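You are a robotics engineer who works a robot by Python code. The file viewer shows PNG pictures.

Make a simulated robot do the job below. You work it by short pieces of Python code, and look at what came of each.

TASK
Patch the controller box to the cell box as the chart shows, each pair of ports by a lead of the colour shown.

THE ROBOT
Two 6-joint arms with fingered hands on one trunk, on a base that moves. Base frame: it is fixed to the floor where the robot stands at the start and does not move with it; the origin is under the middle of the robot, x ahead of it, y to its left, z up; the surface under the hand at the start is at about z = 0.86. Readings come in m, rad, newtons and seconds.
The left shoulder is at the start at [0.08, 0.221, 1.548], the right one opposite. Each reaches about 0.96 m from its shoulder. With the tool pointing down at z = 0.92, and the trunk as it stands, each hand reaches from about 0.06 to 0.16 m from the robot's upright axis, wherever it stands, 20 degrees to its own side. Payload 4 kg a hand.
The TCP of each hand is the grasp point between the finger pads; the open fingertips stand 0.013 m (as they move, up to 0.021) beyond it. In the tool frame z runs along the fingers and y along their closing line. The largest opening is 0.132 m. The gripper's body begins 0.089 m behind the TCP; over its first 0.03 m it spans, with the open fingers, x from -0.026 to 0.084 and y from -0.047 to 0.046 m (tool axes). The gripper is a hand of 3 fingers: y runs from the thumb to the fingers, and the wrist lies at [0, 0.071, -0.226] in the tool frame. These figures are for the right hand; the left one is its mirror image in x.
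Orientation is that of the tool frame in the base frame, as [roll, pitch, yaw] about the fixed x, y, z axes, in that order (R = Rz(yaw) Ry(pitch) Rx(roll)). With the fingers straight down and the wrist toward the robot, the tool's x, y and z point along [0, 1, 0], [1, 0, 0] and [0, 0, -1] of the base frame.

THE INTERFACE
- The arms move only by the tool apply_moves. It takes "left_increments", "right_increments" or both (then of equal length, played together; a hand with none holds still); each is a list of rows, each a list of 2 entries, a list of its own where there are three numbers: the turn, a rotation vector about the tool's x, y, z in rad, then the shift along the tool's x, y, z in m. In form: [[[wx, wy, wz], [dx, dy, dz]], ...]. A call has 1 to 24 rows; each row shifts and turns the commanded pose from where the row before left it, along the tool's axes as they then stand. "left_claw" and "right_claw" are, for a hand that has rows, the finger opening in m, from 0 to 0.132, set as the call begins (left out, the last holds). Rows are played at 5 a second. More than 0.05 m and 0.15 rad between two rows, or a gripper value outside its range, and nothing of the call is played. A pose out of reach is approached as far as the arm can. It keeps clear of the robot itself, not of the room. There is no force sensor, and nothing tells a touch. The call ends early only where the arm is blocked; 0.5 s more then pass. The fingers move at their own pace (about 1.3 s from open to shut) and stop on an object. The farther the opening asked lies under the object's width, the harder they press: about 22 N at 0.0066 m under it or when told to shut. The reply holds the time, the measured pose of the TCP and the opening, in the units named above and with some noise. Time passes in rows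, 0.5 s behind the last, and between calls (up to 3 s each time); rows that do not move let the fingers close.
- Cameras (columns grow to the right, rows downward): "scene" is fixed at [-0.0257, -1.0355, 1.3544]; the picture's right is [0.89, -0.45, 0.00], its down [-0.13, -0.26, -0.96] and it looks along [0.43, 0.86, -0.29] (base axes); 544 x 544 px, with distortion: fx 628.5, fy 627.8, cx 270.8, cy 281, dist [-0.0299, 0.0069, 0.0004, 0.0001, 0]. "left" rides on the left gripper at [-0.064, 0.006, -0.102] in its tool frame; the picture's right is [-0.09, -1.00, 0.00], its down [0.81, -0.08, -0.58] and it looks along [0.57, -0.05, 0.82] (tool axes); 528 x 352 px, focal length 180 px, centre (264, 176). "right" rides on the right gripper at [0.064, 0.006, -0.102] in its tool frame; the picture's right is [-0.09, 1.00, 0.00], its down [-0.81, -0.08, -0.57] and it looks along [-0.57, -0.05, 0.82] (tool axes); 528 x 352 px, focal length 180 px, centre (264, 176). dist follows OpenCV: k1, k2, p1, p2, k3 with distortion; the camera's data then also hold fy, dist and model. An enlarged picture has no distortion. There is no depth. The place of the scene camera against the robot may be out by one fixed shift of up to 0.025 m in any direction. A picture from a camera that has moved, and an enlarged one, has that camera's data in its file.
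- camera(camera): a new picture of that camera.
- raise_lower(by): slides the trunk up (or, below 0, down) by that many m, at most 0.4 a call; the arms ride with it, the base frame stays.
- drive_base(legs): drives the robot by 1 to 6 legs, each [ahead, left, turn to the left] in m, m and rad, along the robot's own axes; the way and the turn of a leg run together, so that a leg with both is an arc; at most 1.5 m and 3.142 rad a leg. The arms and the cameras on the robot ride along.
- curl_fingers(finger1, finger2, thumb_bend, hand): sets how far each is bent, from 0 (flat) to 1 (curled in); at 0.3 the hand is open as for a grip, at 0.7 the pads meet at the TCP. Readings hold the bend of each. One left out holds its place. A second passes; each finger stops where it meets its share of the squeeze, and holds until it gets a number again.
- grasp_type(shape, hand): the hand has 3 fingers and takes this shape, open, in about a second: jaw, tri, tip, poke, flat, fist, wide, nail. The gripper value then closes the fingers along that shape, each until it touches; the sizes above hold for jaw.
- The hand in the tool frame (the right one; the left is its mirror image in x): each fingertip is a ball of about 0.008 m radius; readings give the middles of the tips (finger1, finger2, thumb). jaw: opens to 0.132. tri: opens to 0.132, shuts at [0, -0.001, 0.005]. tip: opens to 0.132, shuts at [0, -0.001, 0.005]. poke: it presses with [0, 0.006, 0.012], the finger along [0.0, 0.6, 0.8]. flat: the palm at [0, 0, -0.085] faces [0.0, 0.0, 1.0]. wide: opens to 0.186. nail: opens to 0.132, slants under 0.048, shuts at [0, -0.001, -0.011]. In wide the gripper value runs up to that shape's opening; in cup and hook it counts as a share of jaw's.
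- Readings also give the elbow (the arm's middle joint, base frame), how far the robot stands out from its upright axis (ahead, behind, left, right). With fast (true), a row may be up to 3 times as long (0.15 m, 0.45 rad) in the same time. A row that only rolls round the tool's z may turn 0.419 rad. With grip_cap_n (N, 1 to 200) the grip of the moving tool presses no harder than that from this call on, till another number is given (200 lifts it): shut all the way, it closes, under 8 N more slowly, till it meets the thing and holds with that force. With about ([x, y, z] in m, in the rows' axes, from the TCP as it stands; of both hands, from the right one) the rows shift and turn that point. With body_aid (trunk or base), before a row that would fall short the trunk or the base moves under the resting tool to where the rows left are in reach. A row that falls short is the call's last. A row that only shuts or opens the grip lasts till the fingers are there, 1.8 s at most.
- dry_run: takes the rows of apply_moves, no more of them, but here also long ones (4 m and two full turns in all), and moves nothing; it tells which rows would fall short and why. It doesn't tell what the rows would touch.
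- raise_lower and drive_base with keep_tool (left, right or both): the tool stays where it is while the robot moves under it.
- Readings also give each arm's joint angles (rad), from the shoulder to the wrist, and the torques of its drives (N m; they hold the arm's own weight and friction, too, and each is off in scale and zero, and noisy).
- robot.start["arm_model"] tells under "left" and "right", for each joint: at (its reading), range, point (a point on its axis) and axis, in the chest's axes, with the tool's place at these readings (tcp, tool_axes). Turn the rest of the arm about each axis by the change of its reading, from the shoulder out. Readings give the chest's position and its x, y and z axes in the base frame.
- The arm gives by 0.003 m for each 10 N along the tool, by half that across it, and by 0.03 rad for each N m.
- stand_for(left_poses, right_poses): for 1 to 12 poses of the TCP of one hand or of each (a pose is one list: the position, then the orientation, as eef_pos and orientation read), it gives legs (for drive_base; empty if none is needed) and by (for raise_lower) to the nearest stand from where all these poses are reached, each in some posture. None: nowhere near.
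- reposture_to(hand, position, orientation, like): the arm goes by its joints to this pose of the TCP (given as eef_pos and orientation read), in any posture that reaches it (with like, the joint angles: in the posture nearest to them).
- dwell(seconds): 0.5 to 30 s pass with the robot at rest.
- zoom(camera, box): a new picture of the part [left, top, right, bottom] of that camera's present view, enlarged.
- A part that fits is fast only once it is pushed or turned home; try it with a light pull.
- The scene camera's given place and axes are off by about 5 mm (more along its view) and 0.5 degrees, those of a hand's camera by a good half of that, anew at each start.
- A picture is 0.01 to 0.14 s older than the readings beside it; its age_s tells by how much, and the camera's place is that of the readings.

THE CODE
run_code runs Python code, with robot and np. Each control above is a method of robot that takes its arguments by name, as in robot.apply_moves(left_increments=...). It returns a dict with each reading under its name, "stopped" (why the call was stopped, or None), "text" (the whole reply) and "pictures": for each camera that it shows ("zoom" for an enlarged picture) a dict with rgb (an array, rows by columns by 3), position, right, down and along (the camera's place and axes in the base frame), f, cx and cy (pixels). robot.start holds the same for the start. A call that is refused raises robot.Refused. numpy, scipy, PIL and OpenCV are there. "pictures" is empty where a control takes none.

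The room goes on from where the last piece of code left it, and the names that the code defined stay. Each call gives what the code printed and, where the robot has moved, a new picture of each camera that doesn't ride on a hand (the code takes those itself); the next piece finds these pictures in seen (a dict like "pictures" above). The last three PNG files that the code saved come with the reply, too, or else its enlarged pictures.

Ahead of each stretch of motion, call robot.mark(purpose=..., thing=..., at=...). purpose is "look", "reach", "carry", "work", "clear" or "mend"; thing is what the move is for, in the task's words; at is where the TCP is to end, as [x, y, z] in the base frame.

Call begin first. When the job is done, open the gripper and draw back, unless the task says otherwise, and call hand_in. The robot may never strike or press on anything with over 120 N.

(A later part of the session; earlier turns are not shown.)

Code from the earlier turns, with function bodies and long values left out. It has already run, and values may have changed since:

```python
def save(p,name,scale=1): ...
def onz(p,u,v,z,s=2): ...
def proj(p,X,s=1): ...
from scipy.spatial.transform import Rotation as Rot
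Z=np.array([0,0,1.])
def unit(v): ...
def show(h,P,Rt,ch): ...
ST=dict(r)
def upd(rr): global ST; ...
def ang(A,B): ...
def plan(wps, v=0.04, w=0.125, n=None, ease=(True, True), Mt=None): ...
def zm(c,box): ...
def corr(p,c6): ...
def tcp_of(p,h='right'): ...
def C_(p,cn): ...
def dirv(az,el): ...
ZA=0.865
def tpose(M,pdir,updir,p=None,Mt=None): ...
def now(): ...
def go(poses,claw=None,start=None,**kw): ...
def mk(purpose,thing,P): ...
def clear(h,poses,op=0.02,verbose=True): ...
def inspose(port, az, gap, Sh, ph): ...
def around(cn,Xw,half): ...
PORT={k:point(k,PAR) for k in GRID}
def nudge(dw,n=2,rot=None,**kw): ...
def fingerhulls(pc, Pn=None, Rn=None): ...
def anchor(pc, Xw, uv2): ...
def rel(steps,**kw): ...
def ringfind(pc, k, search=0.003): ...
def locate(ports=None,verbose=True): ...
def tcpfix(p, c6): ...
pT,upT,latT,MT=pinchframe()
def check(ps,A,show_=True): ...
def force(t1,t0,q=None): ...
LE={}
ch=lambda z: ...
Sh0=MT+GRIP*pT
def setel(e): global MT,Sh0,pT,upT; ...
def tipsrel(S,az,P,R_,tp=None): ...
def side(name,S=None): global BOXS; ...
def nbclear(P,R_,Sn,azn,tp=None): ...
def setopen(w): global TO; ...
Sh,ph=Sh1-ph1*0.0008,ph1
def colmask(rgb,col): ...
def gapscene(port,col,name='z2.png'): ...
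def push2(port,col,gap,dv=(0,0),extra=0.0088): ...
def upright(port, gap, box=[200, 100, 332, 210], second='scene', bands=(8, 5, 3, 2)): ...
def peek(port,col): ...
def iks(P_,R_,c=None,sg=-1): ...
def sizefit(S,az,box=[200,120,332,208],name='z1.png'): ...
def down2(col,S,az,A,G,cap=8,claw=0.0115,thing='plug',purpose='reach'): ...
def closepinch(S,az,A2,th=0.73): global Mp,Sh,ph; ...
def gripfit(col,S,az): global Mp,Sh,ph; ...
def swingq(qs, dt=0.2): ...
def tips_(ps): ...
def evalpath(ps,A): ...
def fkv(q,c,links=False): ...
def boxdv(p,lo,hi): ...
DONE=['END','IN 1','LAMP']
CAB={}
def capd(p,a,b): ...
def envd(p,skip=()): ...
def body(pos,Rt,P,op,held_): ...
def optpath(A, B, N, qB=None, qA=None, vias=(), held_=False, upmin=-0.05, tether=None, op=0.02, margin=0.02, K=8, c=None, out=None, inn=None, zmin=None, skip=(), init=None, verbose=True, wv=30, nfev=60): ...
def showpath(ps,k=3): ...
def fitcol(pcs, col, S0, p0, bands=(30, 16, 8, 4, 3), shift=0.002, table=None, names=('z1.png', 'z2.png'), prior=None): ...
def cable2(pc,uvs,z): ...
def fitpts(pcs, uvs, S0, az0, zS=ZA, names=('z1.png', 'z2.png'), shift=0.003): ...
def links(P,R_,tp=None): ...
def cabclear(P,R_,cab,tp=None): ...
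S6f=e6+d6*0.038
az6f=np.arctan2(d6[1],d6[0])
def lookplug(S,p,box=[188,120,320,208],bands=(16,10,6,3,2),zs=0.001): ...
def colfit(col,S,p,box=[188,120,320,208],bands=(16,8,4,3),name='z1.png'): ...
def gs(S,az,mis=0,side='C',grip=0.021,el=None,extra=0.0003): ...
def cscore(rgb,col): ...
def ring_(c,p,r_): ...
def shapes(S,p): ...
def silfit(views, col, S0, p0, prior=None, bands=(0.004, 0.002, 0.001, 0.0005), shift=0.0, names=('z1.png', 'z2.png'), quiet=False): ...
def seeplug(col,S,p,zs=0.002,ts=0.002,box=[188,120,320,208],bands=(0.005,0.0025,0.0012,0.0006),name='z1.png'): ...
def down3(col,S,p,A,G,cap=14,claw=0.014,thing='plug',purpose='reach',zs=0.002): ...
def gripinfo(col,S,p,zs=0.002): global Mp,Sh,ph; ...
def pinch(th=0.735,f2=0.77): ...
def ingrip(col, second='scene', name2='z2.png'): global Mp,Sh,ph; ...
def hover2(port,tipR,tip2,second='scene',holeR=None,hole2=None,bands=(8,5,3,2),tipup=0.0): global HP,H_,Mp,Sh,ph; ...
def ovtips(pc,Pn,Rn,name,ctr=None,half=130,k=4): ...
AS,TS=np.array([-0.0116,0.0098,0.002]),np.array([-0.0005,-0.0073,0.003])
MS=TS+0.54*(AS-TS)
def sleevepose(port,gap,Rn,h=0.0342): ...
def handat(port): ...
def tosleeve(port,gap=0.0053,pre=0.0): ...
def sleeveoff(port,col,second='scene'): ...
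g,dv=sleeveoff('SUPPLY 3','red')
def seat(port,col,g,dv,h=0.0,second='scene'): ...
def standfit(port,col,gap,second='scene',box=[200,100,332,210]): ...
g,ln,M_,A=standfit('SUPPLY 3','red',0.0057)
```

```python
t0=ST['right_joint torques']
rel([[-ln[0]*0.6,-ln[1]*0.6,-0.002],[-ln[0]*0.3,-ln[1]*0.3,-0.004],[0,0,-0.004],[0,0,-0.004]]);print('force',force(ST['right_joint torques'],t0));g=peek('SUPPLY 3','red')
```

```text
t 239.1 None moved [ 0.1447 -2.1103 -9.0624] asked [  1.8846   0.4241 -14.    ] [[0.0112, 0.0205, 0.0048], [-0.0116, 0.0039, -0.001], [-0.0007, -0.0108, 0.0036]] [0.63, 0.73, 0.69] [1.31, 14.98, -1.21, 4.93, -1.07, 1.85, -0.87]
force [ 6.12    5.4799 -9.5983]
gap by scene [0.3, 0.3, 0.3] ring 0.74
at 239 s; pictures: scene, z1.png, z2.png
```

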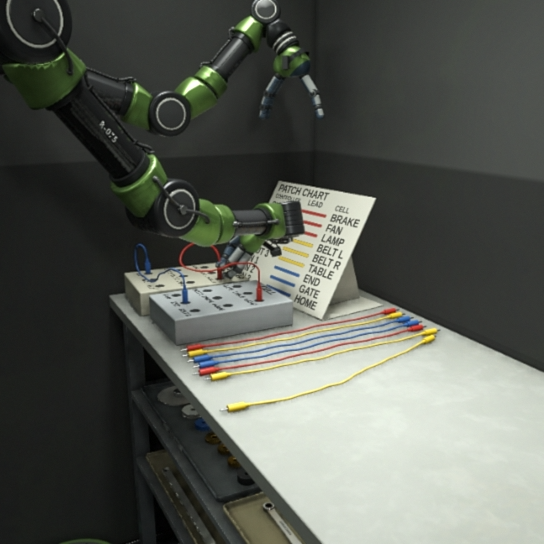

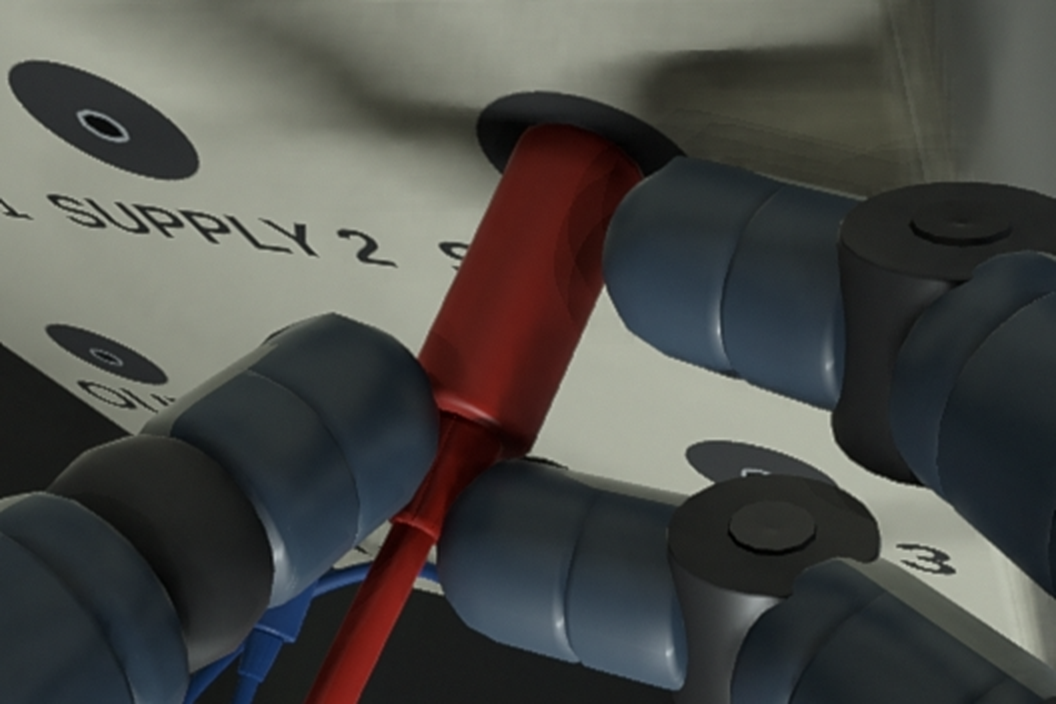

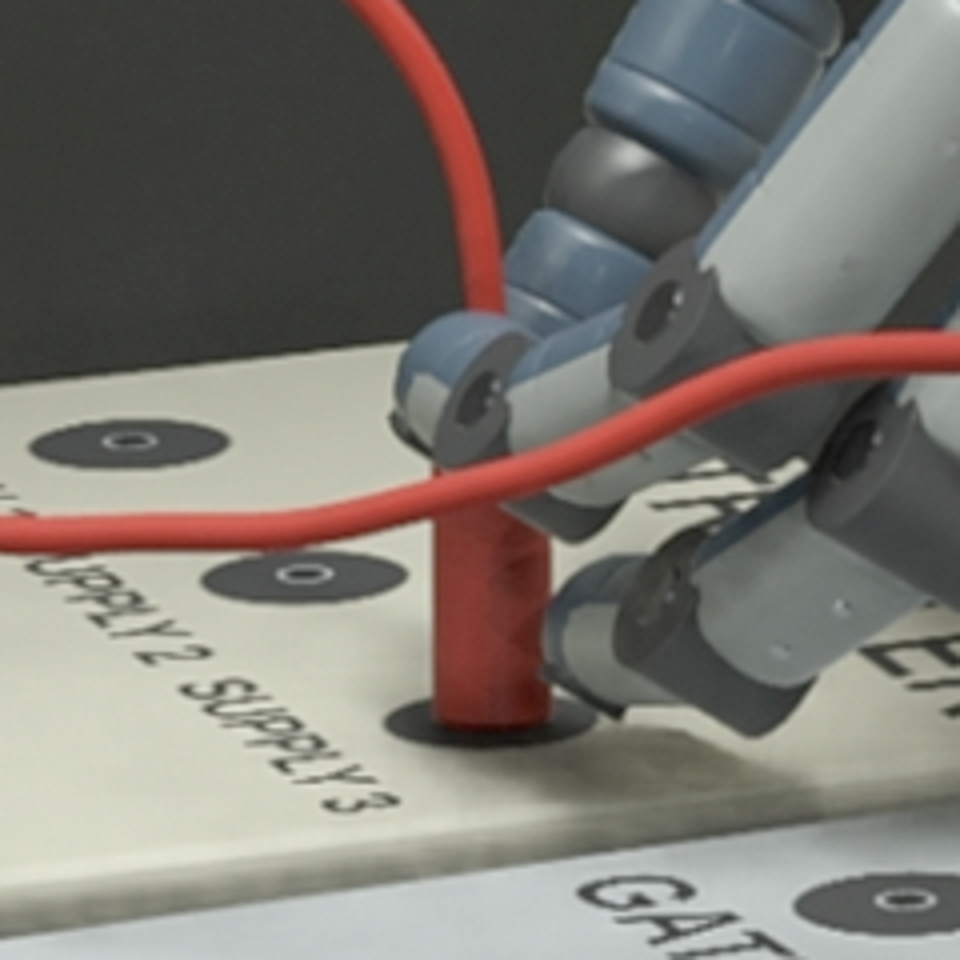

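```python
rel([[-0.0005,-0.0005,0.0027]]*3);print('force',force(ST['right_joint torques'],t0));g=peek('SUPPLY 3','red')
DONE.append('SUPPLY 3');zl=around('left',np.array([0.47,0.28,0.95]),95);save(zl,'z3.png',2)
```

```text
t 240.3 None moved [0.2604 0.4629 0.0849] asked [-1.5 -1.5  8.1] [[0.0112, 0.0205, 0.0048], [-0.0123, 0.0054, -0.0003], [0.0003, -0.0102, 0.0051]] [0.63, 0.73, 0.7] [0.65, 18.87, -1.17, 8.21, 1.46, 0.11, 0.35]
force [0.3422 2.4529 4.2694]
gap by scene [0.3, 0.2, 0.3] ring 0.83
at 240 s; pictures: scene, z1.png, z2.png, z3.png
```

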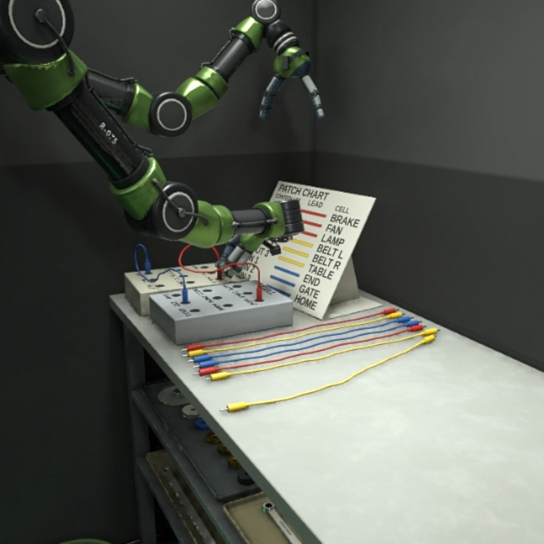

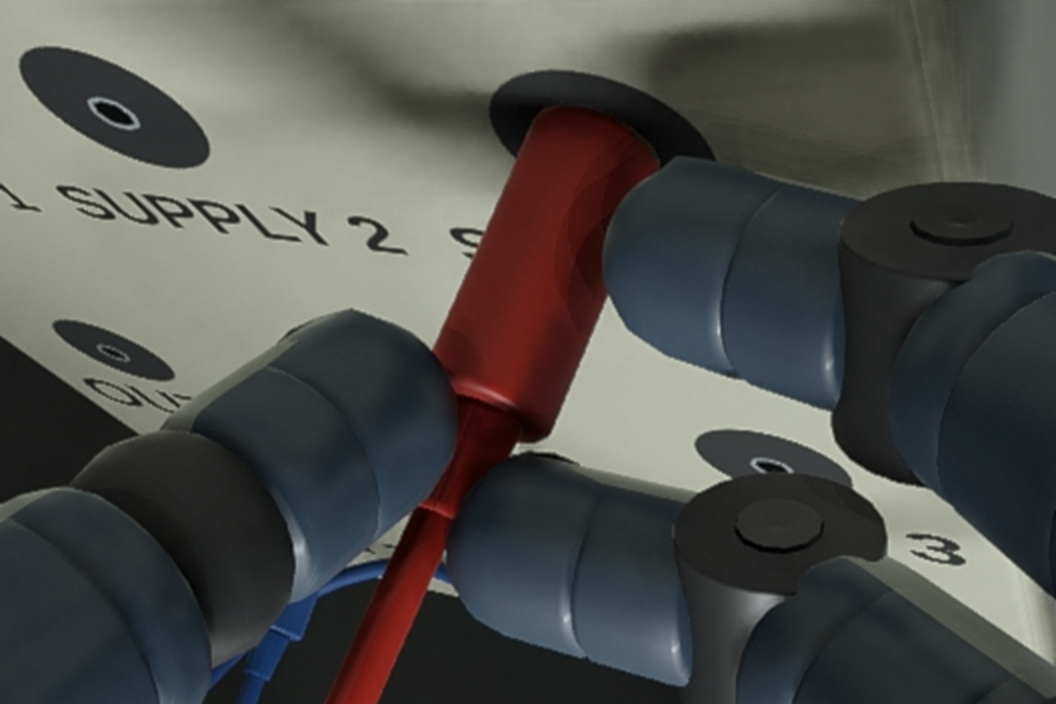

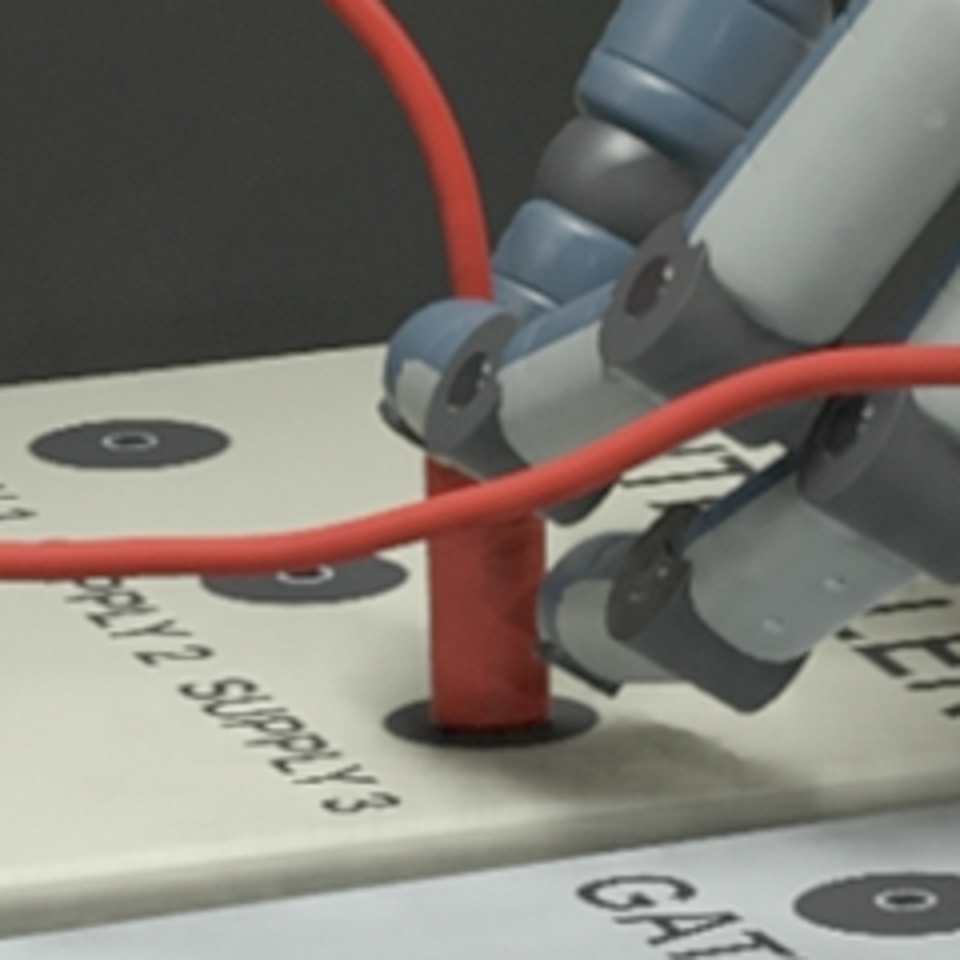

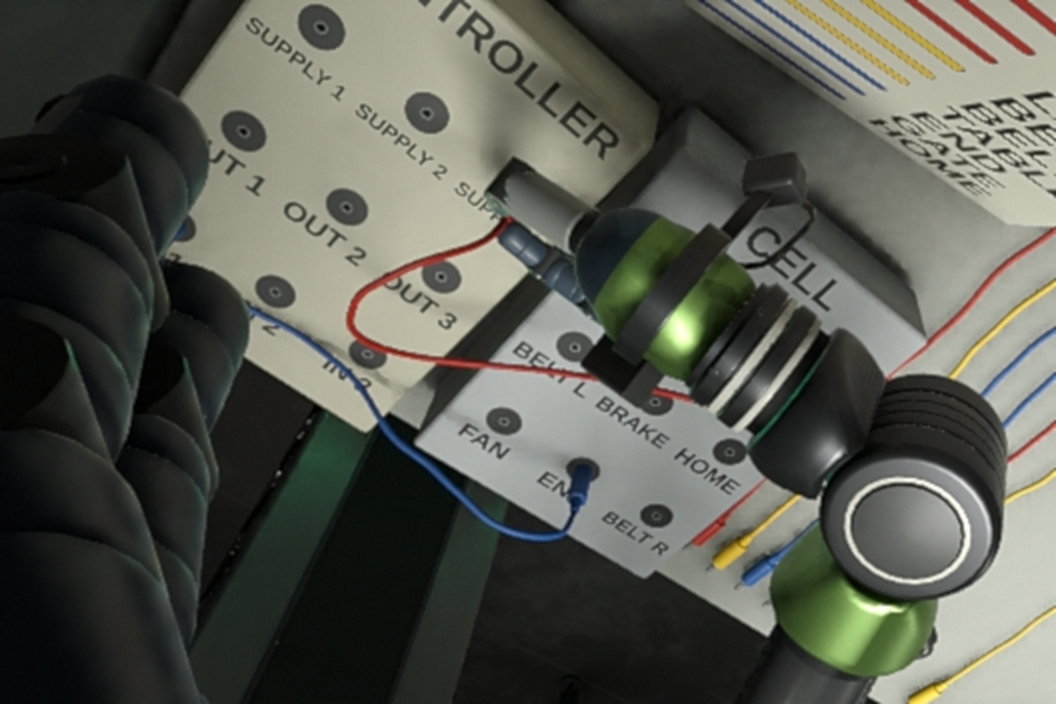

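```python
zs_=around('scene',np.array([0.81,-0.05,0.865]),45.5);save(zs_,'z1.png',2);sc=C_(zs_,'scene');print(LE)
FAR={}
for i,col in ((6,'yellow'),(5,'yellow'),(4,'red'),(3,'blue'),(2,'blue'),(1,'yellow'),(0,'red')):
    S0,p0=(S6f,dirv(az6f,0)) if i==6 else (np.array([{5:.870,4:.859,3:.870,2:.870,1:.8695,0:.8765}[i]-0.0141,{5:-.079,4:-.047,3:-.019,2:.010,1:.040,0:.0705}[i],ZA]),dirv(0,0))
    FAR[i]=(S0,p0);print(i,proj(sc,np.array([S0+p0*0.0141,S0-p0*0.038]),2).round().tolist())
```

```text
{0: (array([0.8763, 0.0695, 0.8645]), array([0.339 , 0.0667, 0.8645])), 1: (array([0.8694, 0.0388, 0.8645]), array([0.3322, 0.0386, 0.8645])), 2: (array([0.8697, 0.0093, 0.8645]), array([0.3322, 0.0094, 0.8645])), 3: (array([ 0.8698, -0.02  ,  0.8645]), array([ 0.3323, -0.0202,  0.8645])), 4: (array([ 0.8589, -0.0477,  0.8645]), array([ 0.3213, -0.0498,  0.8645])), 5: (array([ 0.8699, -0.079 ,  0.8645]), array([ 0.3321, -0.0797,  0.8645])), 6: (array([ 0.8698, -0.1086,  0.8645]), array([ 0.3322, -0.1091,  0.8645])), 8: (array([ 0.8619, -0.1994,  0.8645]), array([ 0.3256, -0.2397,  0.8645]))}
6 [[867.0, 615.0], [694.0, 691.0]]
5 [[911.0, 539.0], [682.0, 586.0]]
4 [[744.0, 493.0], [516.0, 539.0]]
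3 [[691.0, 437.0], [466.0, 481.0]]
2 [[590.0, 391.0], [368.0, 433.0]]
1 [[488.0, 345.0], [268.0, 386.0]]
0 [[418.0, 294.0], [201.0, 334.0]]
at 240 s; pictures: z1.png
```

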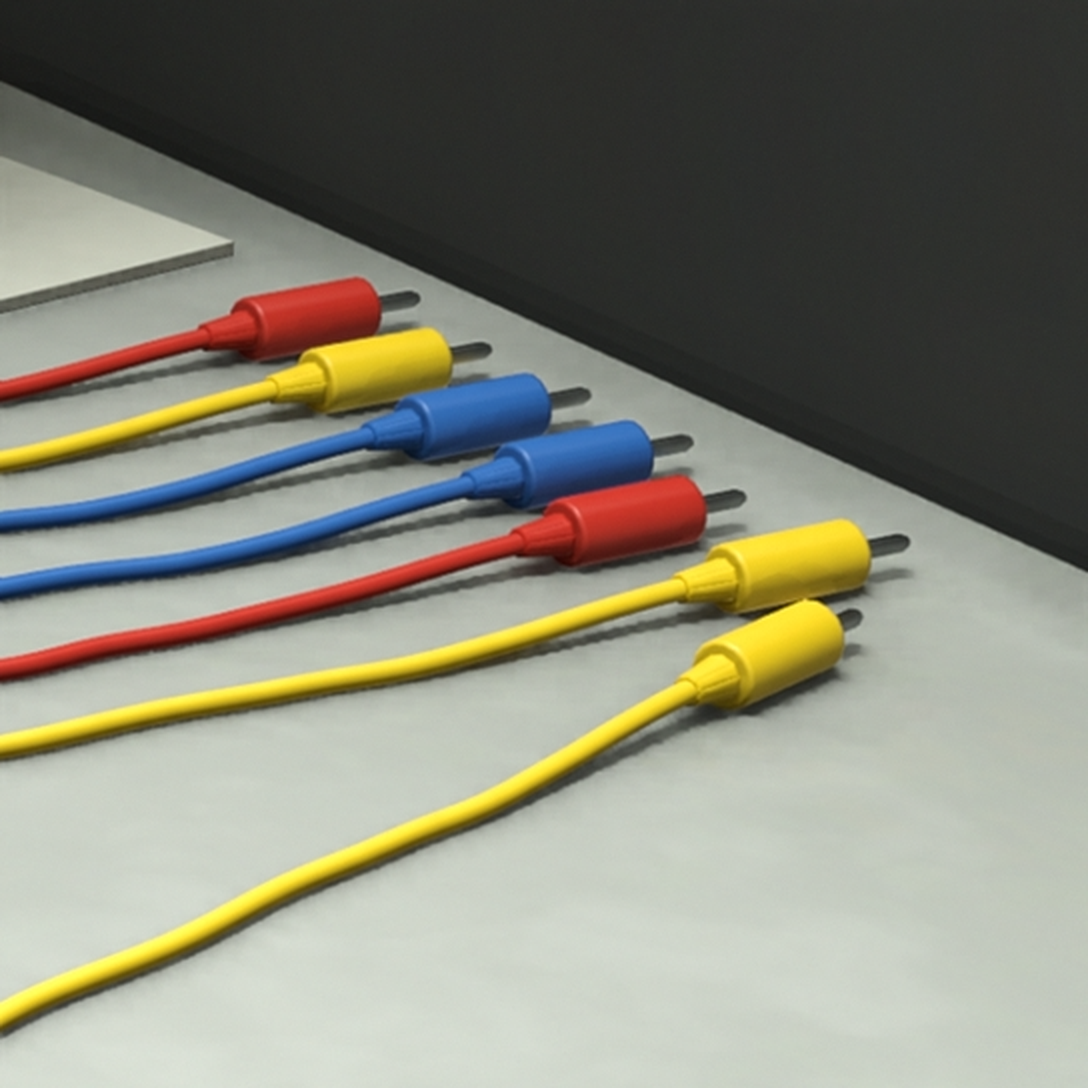

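```python
setopen(0.014);S6,p6=FAR[6];a6=np.arctan2(p6[1],p6[0]);S5,p5=FAR[5]
c5=np.array([onz(sc,680,587,0.865),onz(sc,540,632,0.8635),onz(sc,400,672,0.8615),onz(sc,200,705,0.861),onz(sc,0,745,0.861)]);print(c5)
for el in (30,35,40):
    G=gs(S6,a6,0,'C',0.021,el);print(el,cabclear(*G,c5),nbclear(*G,S5,0.0),clear('right',[G],verbose=False)['table'])
    for z in (1.30,1.34,1.38,1.42): print('   ',z,show('right',*G,ch(z))[:45],'|',show('right',*tpose(S5+[0,0,0.012],p5,Z,Mt=Sh0),ch(z))[:45])
setel(33)
for azl in (-30,-50,-70,-100,-120):
    for z in (1.38,1.44,1.50): print(azl,z,show('right',*inspose('BELT L',azl,0.013,Sh0,pT),ch(z)))
```

```text
[[ 0.8175 -0.0789  0.865 ]
 [ 0.7843 -0.0819  0.8635]
 [ 0.7543 -0.0819  0.8615]
 [ 0.7154 -0.0775  0.861 ]
 [ 0.6748 -0.0768  0.861 ]]
30 [39.8, -0.5] [39.8, 0.2] (-0.0, 0, 1)
    1.3 [ 0.32  0.65  0.97  0.98 -1.53  0.23] m=0.48  | [ 0.16  0.59  1.13  0.8  -1.23  0.55] m=0.77 
    1.34 [ 0.32  0.67  0.82  0.99 -1.45  0.12] m=0.55  | [ 0.16  0.59  1.01  0.83 -1.15  0.46] m=0.86 
    1.38 [ 0.32  0.73  0.59  1.02 -1.36 -0.03] m=0.55  | [ 0.16  0.61  0.85  0.88 -1.06  0.34] m=0.81 
    1.42 far | [ 0.16  0.68  0.61  0.97 -0.96  0.18] m=0.58 
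35 [39.7, 1.1] [39.8, 1.6] (-0.001, 0, 1)
    1.3 [ 0.31  0.7   0.93  0.95 -1.58  0.3 ] m=0.43  | [ 0.16  0.63  1.09  0.76 -1.3   0.62] m=0.71 
    1.34 [ 0.31  0.72  0.77  0.95 -1.5   0.19] m=0.51  | [ 0.16  0.63  0.97  0.79 -1.22  0.54] m=0.79 
    1.38 [ 0.31  0.79  0.52  0.97 -1.39  0.04] m=0.48  | [ 0.16  0.66  0.82  0.83 -1.12  0.43] m=0.78 
    1.42 far | [ 0.16  0.72  0.58  0.9  -1.01  0.28] m=0.54 
40 [39.7, 2.4] [39.7, 2.9] (-0.001, 0, 1)
    1.3 [ 0.3   0.75  0.87  0.91 -1.62  0.36] m=0.39  | [ 0.16  0.69  1.04  0.73 -1.36  0.69] m=0.64 
    1.34 [ 0.3   0.78  0.71  0.91 -1.54  0.25] m=0.47  | [ 0.16  0.69  0.92  0.76 -1.28  0.6 ] m=0.73 
    1.38 [ 0.3   0.87  0.41  0.92 -1.41  0.08] m=0.37  | [ 0.16  0.71  0.76  0.79 -1.18  0.5 ] m=0.73 
    1.42 far | [ 0.16  0.79  0.5   0.86 -1.05  0.35] m=0.46 
-30 1.38 [-0.33  0.42  1.5   1.07 -1.7   2.51] m=0.30 | [-0.33  0.42  1.5  -2.07  1.7  -0.64] m=0.30
-30 1.44 [-0.33  0.39  1.37  1.06 -1.62  2.36] m=0.38 | [-0.33  0.39  1.37 -2.09  1.62 -0.78] m=0.38
-30 1.5 [-0.33  0.39  1.2   1.05 -1.54  2.21] m=0.47 | [-0.33  0.39  1.2  -2.09  1.54 -0.93] m=0.47
-50 1.38 [-0.31  0.27  1.73  0.95 -1.48  2.73] m=0.27 | [-0.31  0.27  1.73 -2.19  1.48 -0.41] m=0.52
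-50 1.44 [-0.31  0.23  1.6   0.97 -1.39  2.59] m=0.41 | [-0.31  0.23  1.6  -2.18  1.39 -0.55] m=0.62
-50 1.5 [-0.31  0.22  1.44  1.   -1.29  2.45] m=0.55 | [-0.31  0.22  1.44 -2.14  1.29 -0.69] m=0.71
-70 1.38 [-0.33  0.13  1.92  0.73 -1.26  3.  ] m=0.01 | [-0.33  0.13  1.92 -2.41  1.26 -0.15] m=0.45
-70 1.44 [-0.33  0.08  1.79  0.78 -1.14  2.87] m=0.13 | [-0.33  0.08  1.79 -2.37  1.14 -0.27] m=0.50
-70 1.5 [-0.33  0.06  1.64  0.84 -1.02  2.73] m=0.27 | [-0.33  0.06  1.64 -2.3   1.02 -0.41] m=0.56
-100 1.38 [-0.49 -0.04  2.12  0.14 -1.03 -2.68] m=0.32 | [-0.49 -0.04  2.12 -3.    1.03  0.46] m=-0.14
-100 1.44 [-0.49 -0.09  1.99  0.16 -0.85 -2.72] m=0.28 | [-0.49 -0.09  1.99 -2.98  0.85  0.42] m=-0.11
-100 1.5 [-0.49 -0.11  1.83  0.2  -0.68 -2.76] m=0.24 | [-0.49 -0.11  1.83 -2.94  0.68  0.38] m=-0.08
-120 1.38 [-0.66 -0.08  2.16 -0.37 -1.08 -2.17] m=0.41 | [-0.66 -0.08  2.16  2.77  1.08  0.98] m=0.09
-120 1.44 [-0.66 -0.13  2.02 -0.42 -0.91 -2.08] m=0.54 | [-0.66 -0.13  2.02  2.73  0.91  1.06] m=0.14
-120 1.5 [-0.66 -0.15  1.87 -0.49 -0.76 -1.98] m=0.70 | [-0.66 -0.15  1.87  2.66  0.76  1.16] m=0.21
at 240 s; pictures: none, as the robot has not moved
```

```python
G=gs(S6,a6,0,'C',0.021,36);dzT=1.35-ST['chest position'][2];A=now();B=(G[0]+[0,0,0.02-dzT],G[1])
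CAB['red8']=np.array([[0.544,0.133,0.965],[0.541,0.145,0.99],[0.52,0.19,0.995],[0.49,0.25,0.965],[0.45,0.305,0.955],[0.425,0.345,0.985],[0.45,0.355,1.025],[0.50,0.345,1.025]])
def leave(A,B,N,port,vias=(),**kw):
    A0=(A[0]-[0,0,0.001],A[1]);d=unit(-A[1][:,2]+[0,0,0.35])
    ps,inf=optpath(A0,B,N,out=(d,0.035),op=0.024,skip=(port,),vias=vias,**kw);return [A0]+ps,inf
ps,inf=leave(A,B,23,'SUPPLY 3',margin=0.03);showpath(ps,2);ok=check(ps,A)
```

```text
{'cost': 0.38, 'pen': {'len': 0.11, 'rot': 0.08, 'q': 0.04, 'acc': 0.09, 'qacc': 0.04}, 'clear': {'cell': 0.033, 'ctrl': 0.027, 'chart': 0.03}, 'wmax': 0.096, 'vmax': 0.032}
[[0.531, 0.334, 0.952], [0.54, 0.324, 0.973], [0.558, 0.302, 0.995], [0.585, 0.265, 1.007], [0.616, 0.217, 1.011], [0.649, 0.164, 1.01], [0.682, 0.109, 1.006], [0.713, 0.055, 1.001], [0.742, 0.004, 0.996], [0.767, -0.042, 0.992], [0.786, -0.077, 0.989], [0.8, -0.107, 0.987]]
right 24 rows; far: [] min margin 0.24 max step 0.12 end q [ 0.31  0.71  0.    0.82  0.94 -1.54  0.24]
right clear {'table': (0.066, 0, 0), 'back': (0.075, 23, 0), 'left': (0.158, 0, 2), 'cell': (0.026, 0, 0), 'ctrl': (0.006, 0, 0), 'chart': (0.03, 13, 0)}
every row is in reach
at 240 s; pictures: scene, 1006_zoom.png
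```

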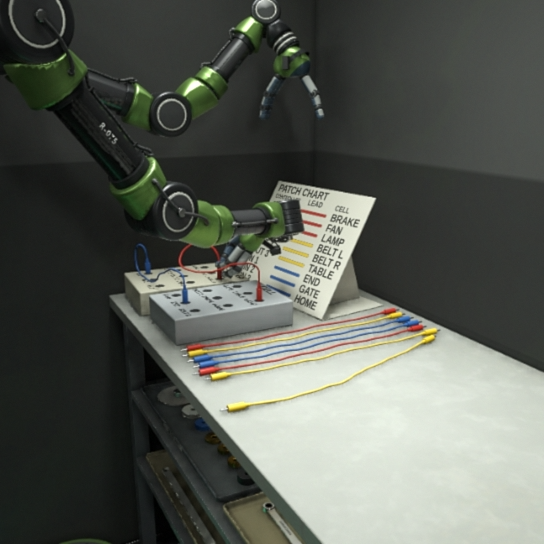

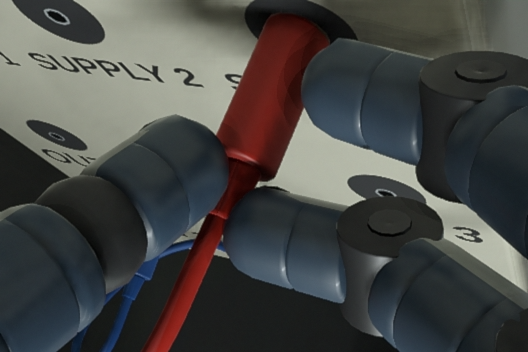

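```python
ps[0]=(A[0]+[0,0,0.0005],A[1])
mk('reach','yellow lead, far plug',G[0]);go(ps,start=A,claw=0.022)
r=upd(robot.raise_lower(by=dzT));print(r['stopped'],r['chest position'],r['right_fingertips'])
Sg,pg,A=seeplug('yellow',S6,p6,zs=0.0001);print(tipsrel(Sg,np.arctan2(pg[1],pg[0]),*A).tolist())
gapscene('SUPPLY 3','red','z2.png');zl=around('left',np.array([0.47,0.28,0.95]),110);save(zl,'z3.png',2)
```

```text
t 246.6 err [-1.6123 -1.0637  2.3047] mm [ 0.0033  0.0001 -0.0036] w 0.0217 cz 1.4506
None [0.0062, 0.1683, 1.3533] [[0.0118, 0.0185, 0.0051], [-0.0121, 0.0198, 0.0061], [0.0, -0.0197, 0.0042]]
S [ 0.8228 -0.1072  0.8651] az 16.0 tilt -0.0 misfit [0.203] shift [] bleed [1.]
[[8.5, -9.1, 41.2], [21.3, -17.2, 22.8], [23.1, 16.3, 25.4]]
gap by scene [1.8, 0.1, -1.3] ring 0.06
at 248 s; pictures: scene, z1.png, z2.png, z3.png
```

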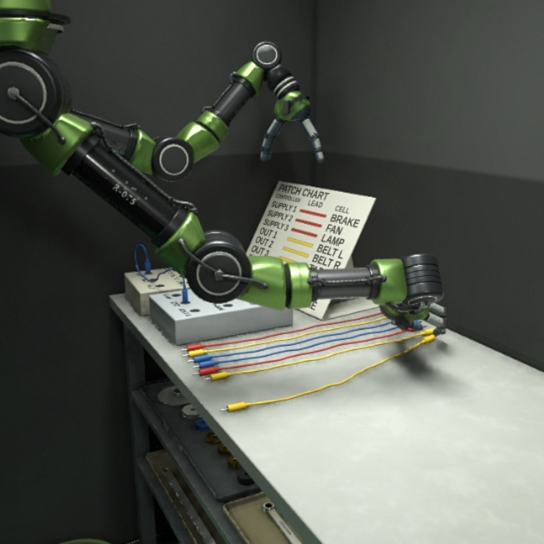

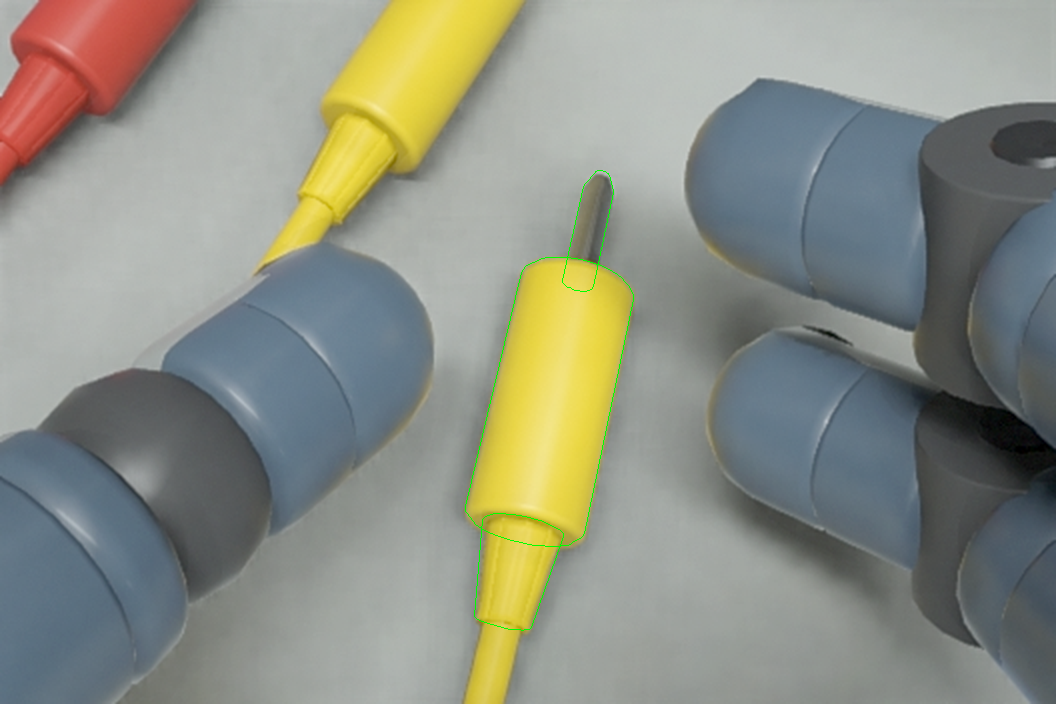

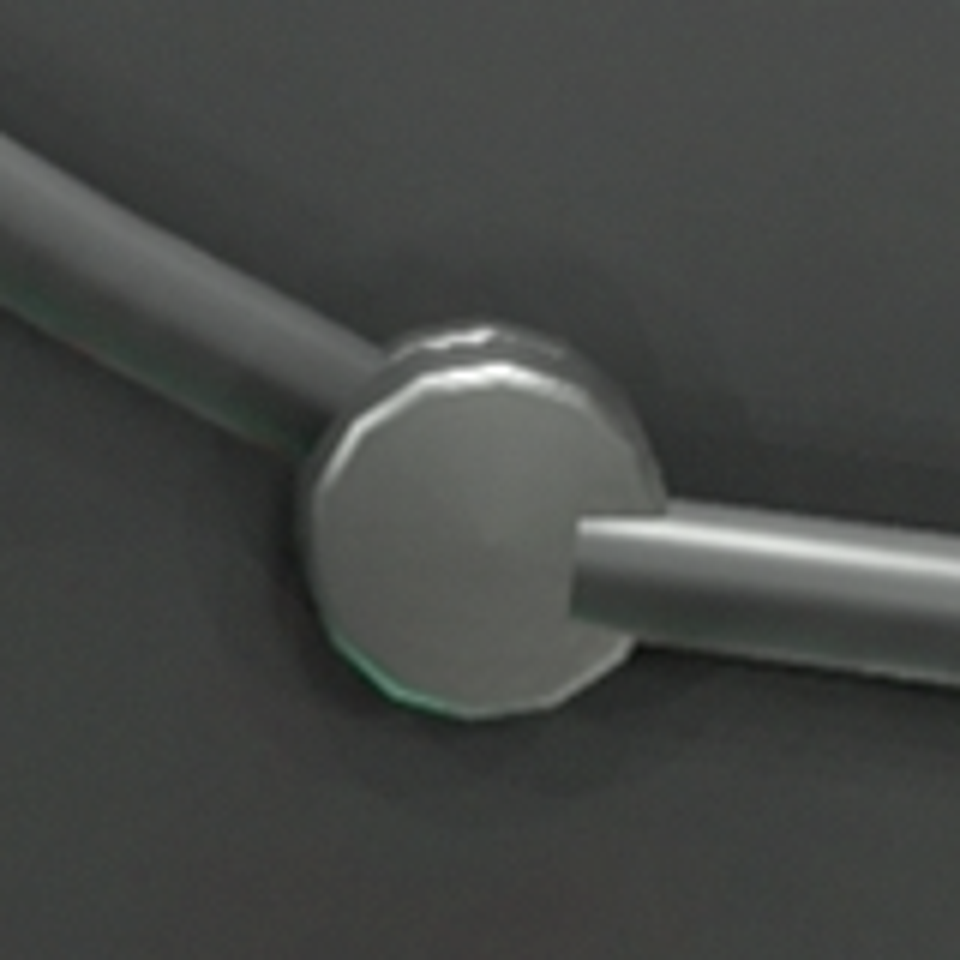

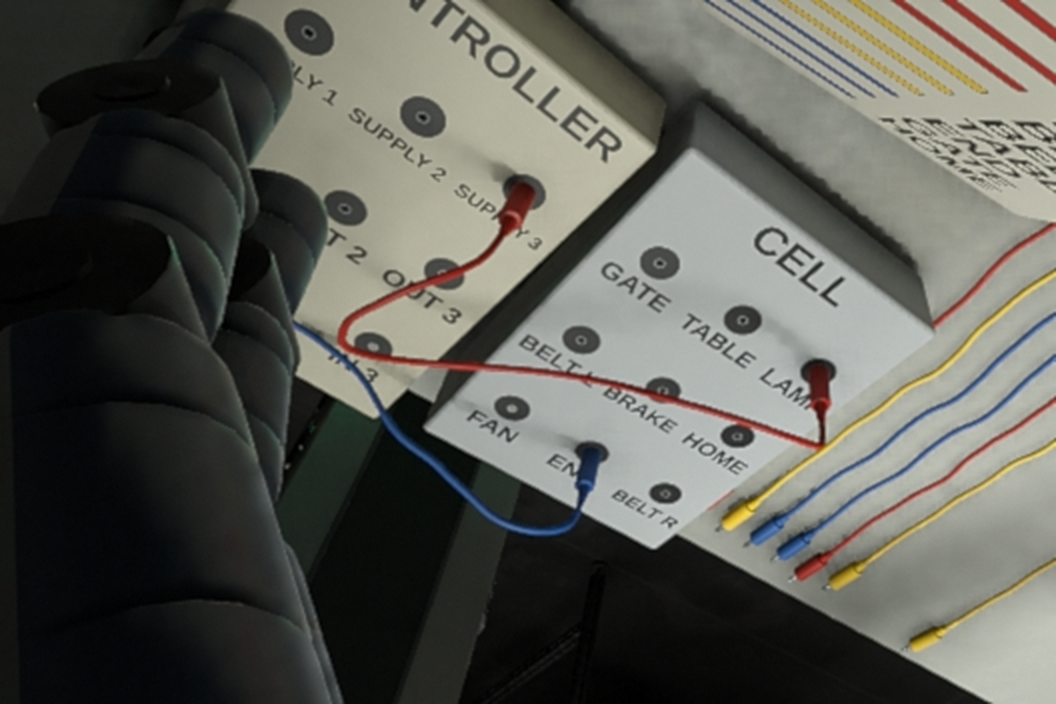

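```python
Sg[2]=0.8662;azg=np.arctan2(pg[1],pg[0]);G=gs(Sg,azg,0,'C',0.021,36)
Sg2,pg2,A2=down3('yellow',Sg,pg,A,G,thing='yellow lead, far plug');zA=side('z2.png',Sg+[-0.015,0,0.008])
```

```text
t 249.7 err [-0.1754 -0.9087  2.2047] mm [ 0.0008 -0.0085 -0.0035] w 0.013 cz 1.3517
S [ 0.8235 -0.108   0.867 ] az 16.0 tilt -0.1 misfit [0.169] shift [] bleed [0.7]
[[6.2, -7.0, 20.7], [19.8, -14.2, 1.7], [21.0, 17.4, 5.5]] [[0.0124, 0.0144, 0.0055], [-0.012, 0.0136, 0.0049], [0.0005, -0.0156, 0.004]] force [ 0.4335 -0.1782 -2.4862]
at 250 s; pictures: scene, z1.png, z2.png
```

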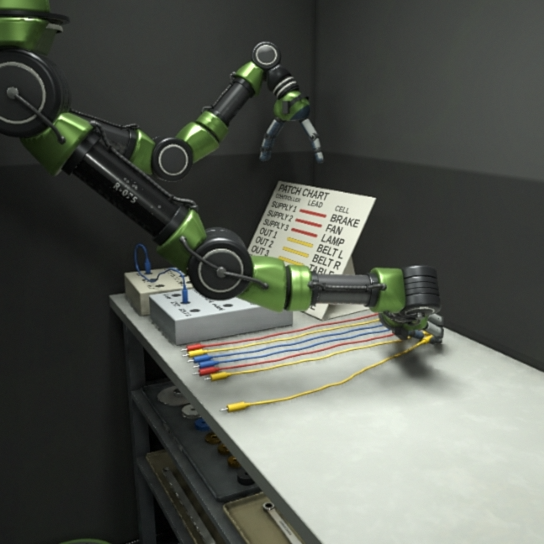

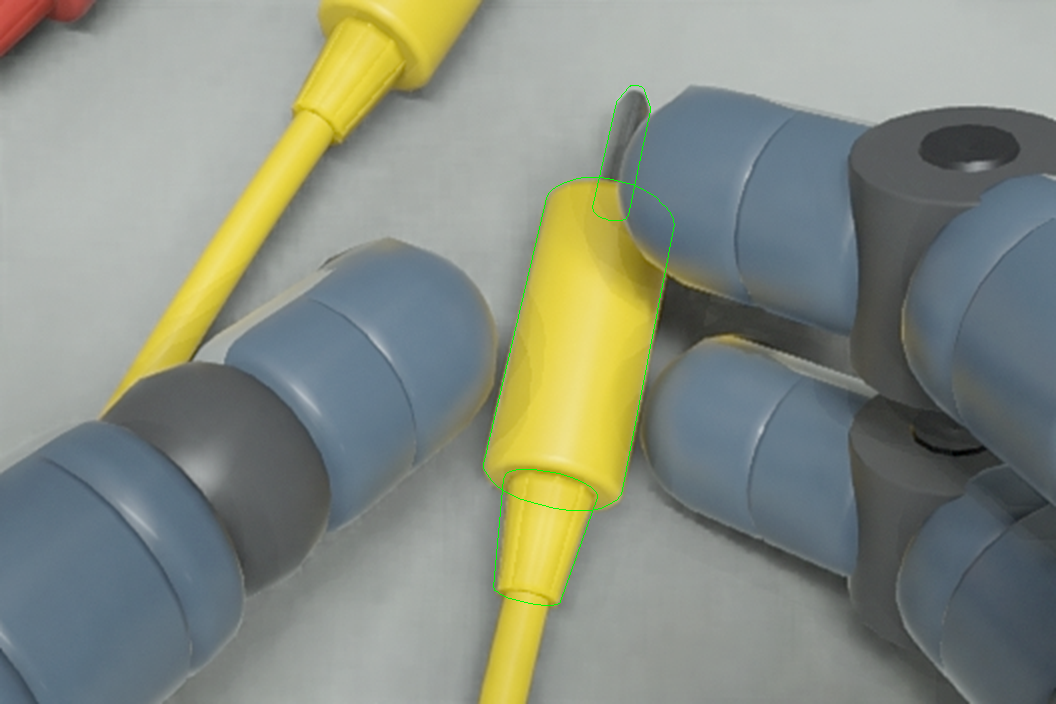

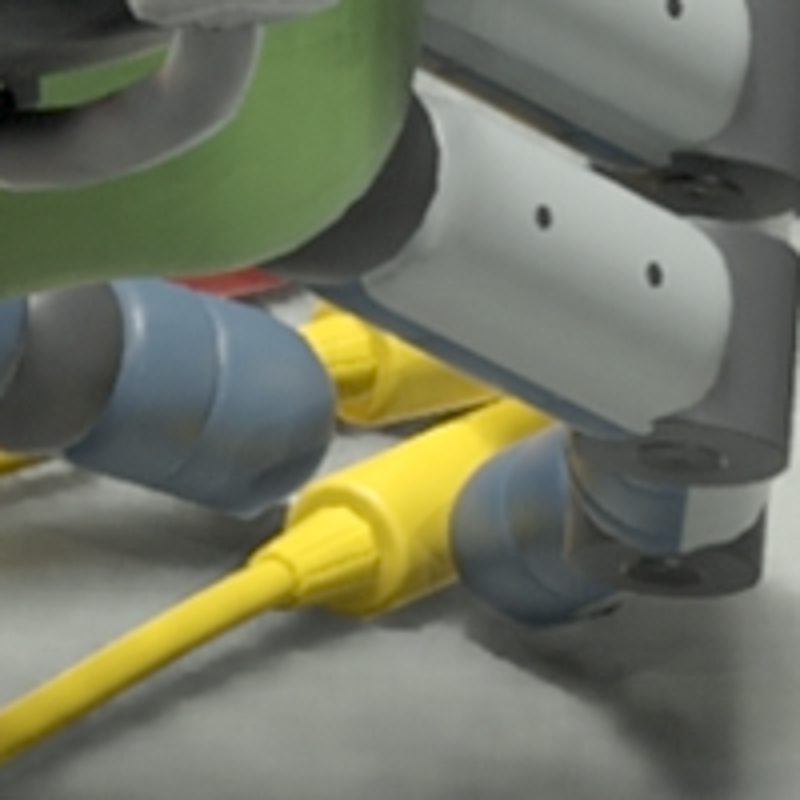

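```python
pinch();Sg3,pg3,A3=gripinfo('yellow',Sg2,pg2,zs=0.0005)
dk=Sg2-np.r_[S6[:2],ZA];print(dk)
zw=zm('right',[165,70,330,180]);rc=C_(zw,'right');Pn,Rn=tcp_of(zw)
Ss,pss=silfit([(rc,fingerhulls(rc,Pn,Rn))],'yellow',S5+dk,p5,prior=lambda S_,p_:[p_[2]/0.002*0.3,(S_[2]-Sg3[2])/0.0003*0.3],bands=(0.005,0.0025,0.0012,0.0006),names=('z2.png',))
```

```text
t 250.6 [0.62, 0.68, 0.7]
S [ 0.8243 -0.1116  0.868 ] az 11.0 tilt -0.0 misfit [0.113] shift [] bleed [0.2]
tips [[0.0112, 0.0208, 0.0053], [-0.0124, 0.0124, 0.0038], [-0.0005, -0.0063, 0.0028]] d,grip,angle [ 3.3 20.6 36.5] axial A-T -0.9 tip distance 22.2
[-0.0006  0.0004  0.002 ]
S [ 0.8545 -0.0804  0.8682] az 0.3 tilt -0.3 misfit [0.091] shift [] bleed [0.2]
at 251 s; pictures: scene, z1.png, z2.png
```

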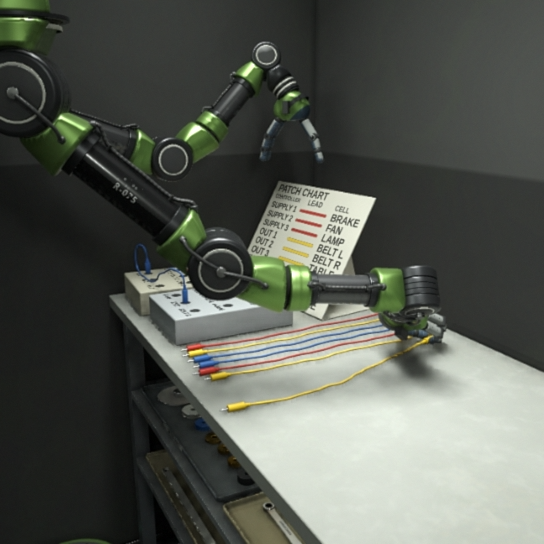

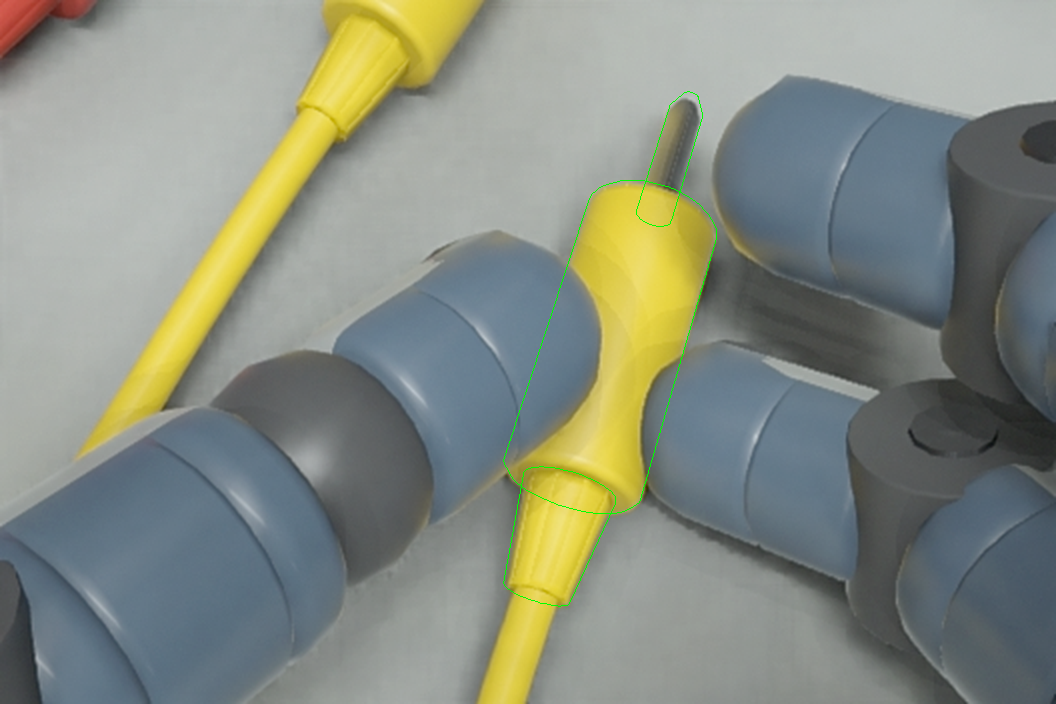

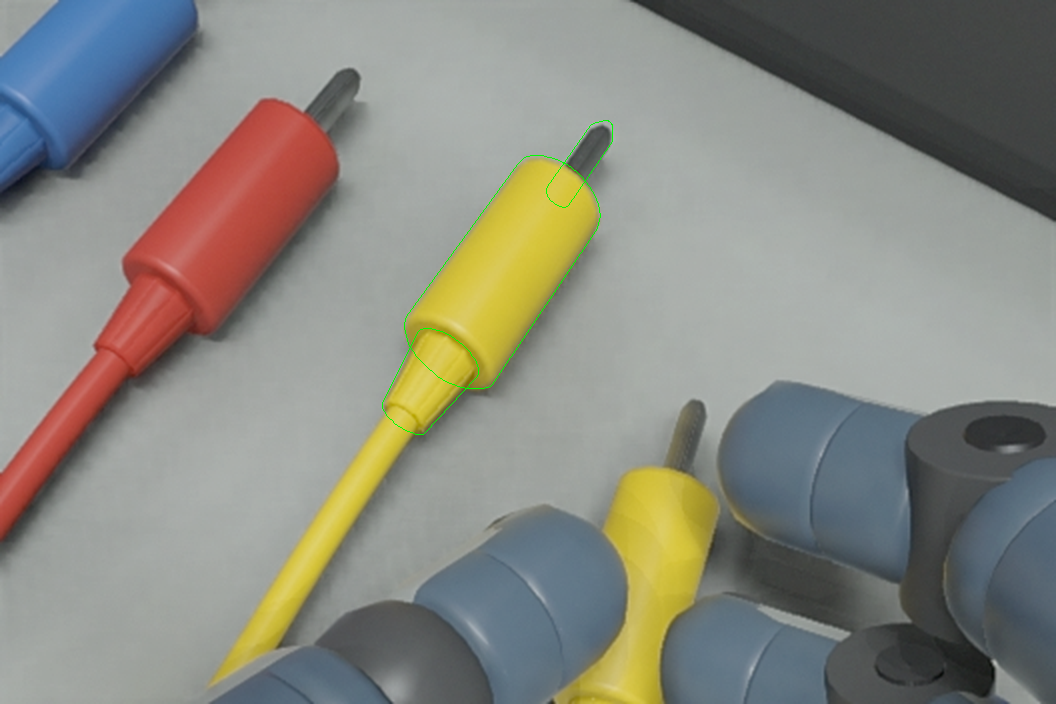

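```python
def holdpose(S,p,Sh_,ph_,roll,tp):
    # hand pose that puts the held plug at (S,p), the thumb side raised by roll (deg) over a level pinch
    c=tp[1]-tp[2];c=unit(c-ph_*(c@ph_));left=unit(np.cross(Z,p));up=np.cross(p,left);w=-left*np.cos(np.radians(roll))-up*np.sin(np.radians(roll))
    R_=np.stack([p,w,np.cross(p,w)],1)@np.stack([ph_,c,np.cross(ph_,c)],1).T;return S-R_@Sh_,R_
def dfromtips(tp,R=0.0120): return float(np.sqrt(max(R*R-(np.linalg.norm(tp[1]-tp[2])/2)**2,0)))
tp=np.array(ST['right_fingertips']);Sg3,pg3,A3=gripinfo('yellow',np.r_[Sg3[:2],0.8665],pg3,zs=0.00003)
zw=zm('right',[165,70,330,180]);rc=C_(zw,'right');Pn,Rn=tcp_of(zw)
Ss,pss=silfit([(rc,fingerhulls(rc,Pn,Rn))],'yellow',Ss,pss,prior=lambda S_,p_:[p_[2]/0.0005*0.3,(S_[2]-0.8665)/0.00003*0.3],bands=(0.0025,0.0012,0.0006),names=('z2.png',))
print('d from tips',dfromtips(tp),tipsrel(Sg3,np.arctan2(pg3[1],pg3[0]),*A3,tp=tp).tolist())
pt_=dirv(np.radians(7),0);St=Ss-pss*0.018+pt_*0.020+[0,0,0.012];dk=Ss-S5
for roll in (5,8,11):
    H1=holdpose(St+[0,0,0.001],pt_,Sh,ph,roll,tp);H2=(H1[0]-[0,0,0.0065],H1[1]);print(roll,nbclear(*H2,FAR[4][0]+dk,0.0,tp=tp),nbclear(*H2,Ss,0.0,tp=tp),iks(*H2))
```

```text
S [ 0.825  -0.1115  0.8665] az 11.0 tilt 0.1 misfit [0.145] shift [] bleed [0.8]
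tips [[0.0112, 0.0208, 0.0053], [-0.0124, 0.0124, 0.0038], [-0.0005, -0.0063, 0.0028]] d,grip,angle [ 4.8 21.4 36.7] axial A-T -0.8 tip distance 22.2
S [ 0.8558 -0.0799  0.8665] az 0.2 tilt 0.0 misfit [0.148] shift [] bleed [0.7]
d from tips 0.004574385204593069 [[5.2, -9.8, 21.5], [20.9, -11.0, 2.0], [21.8, 10.4, 7.7]]
5 [30.1, 2.6] [1.1, 1.5] [ 0.1864  0.7209  0.      0.8047  0.7806 -1.3269  0.3138]
8 [30.2, 4.0] [0.9, 1.7] [ 0.2001  0.7368  0.      0.7653  0.8337 -1.3336  0.2964]
11 [30.2, 5.3] [0.6, 1.9] [ 0.2134  0.755   0.      0.72    0.8867 -1.3399  0.2767]
at 251 s; pictures: z1.png, z2.png
```

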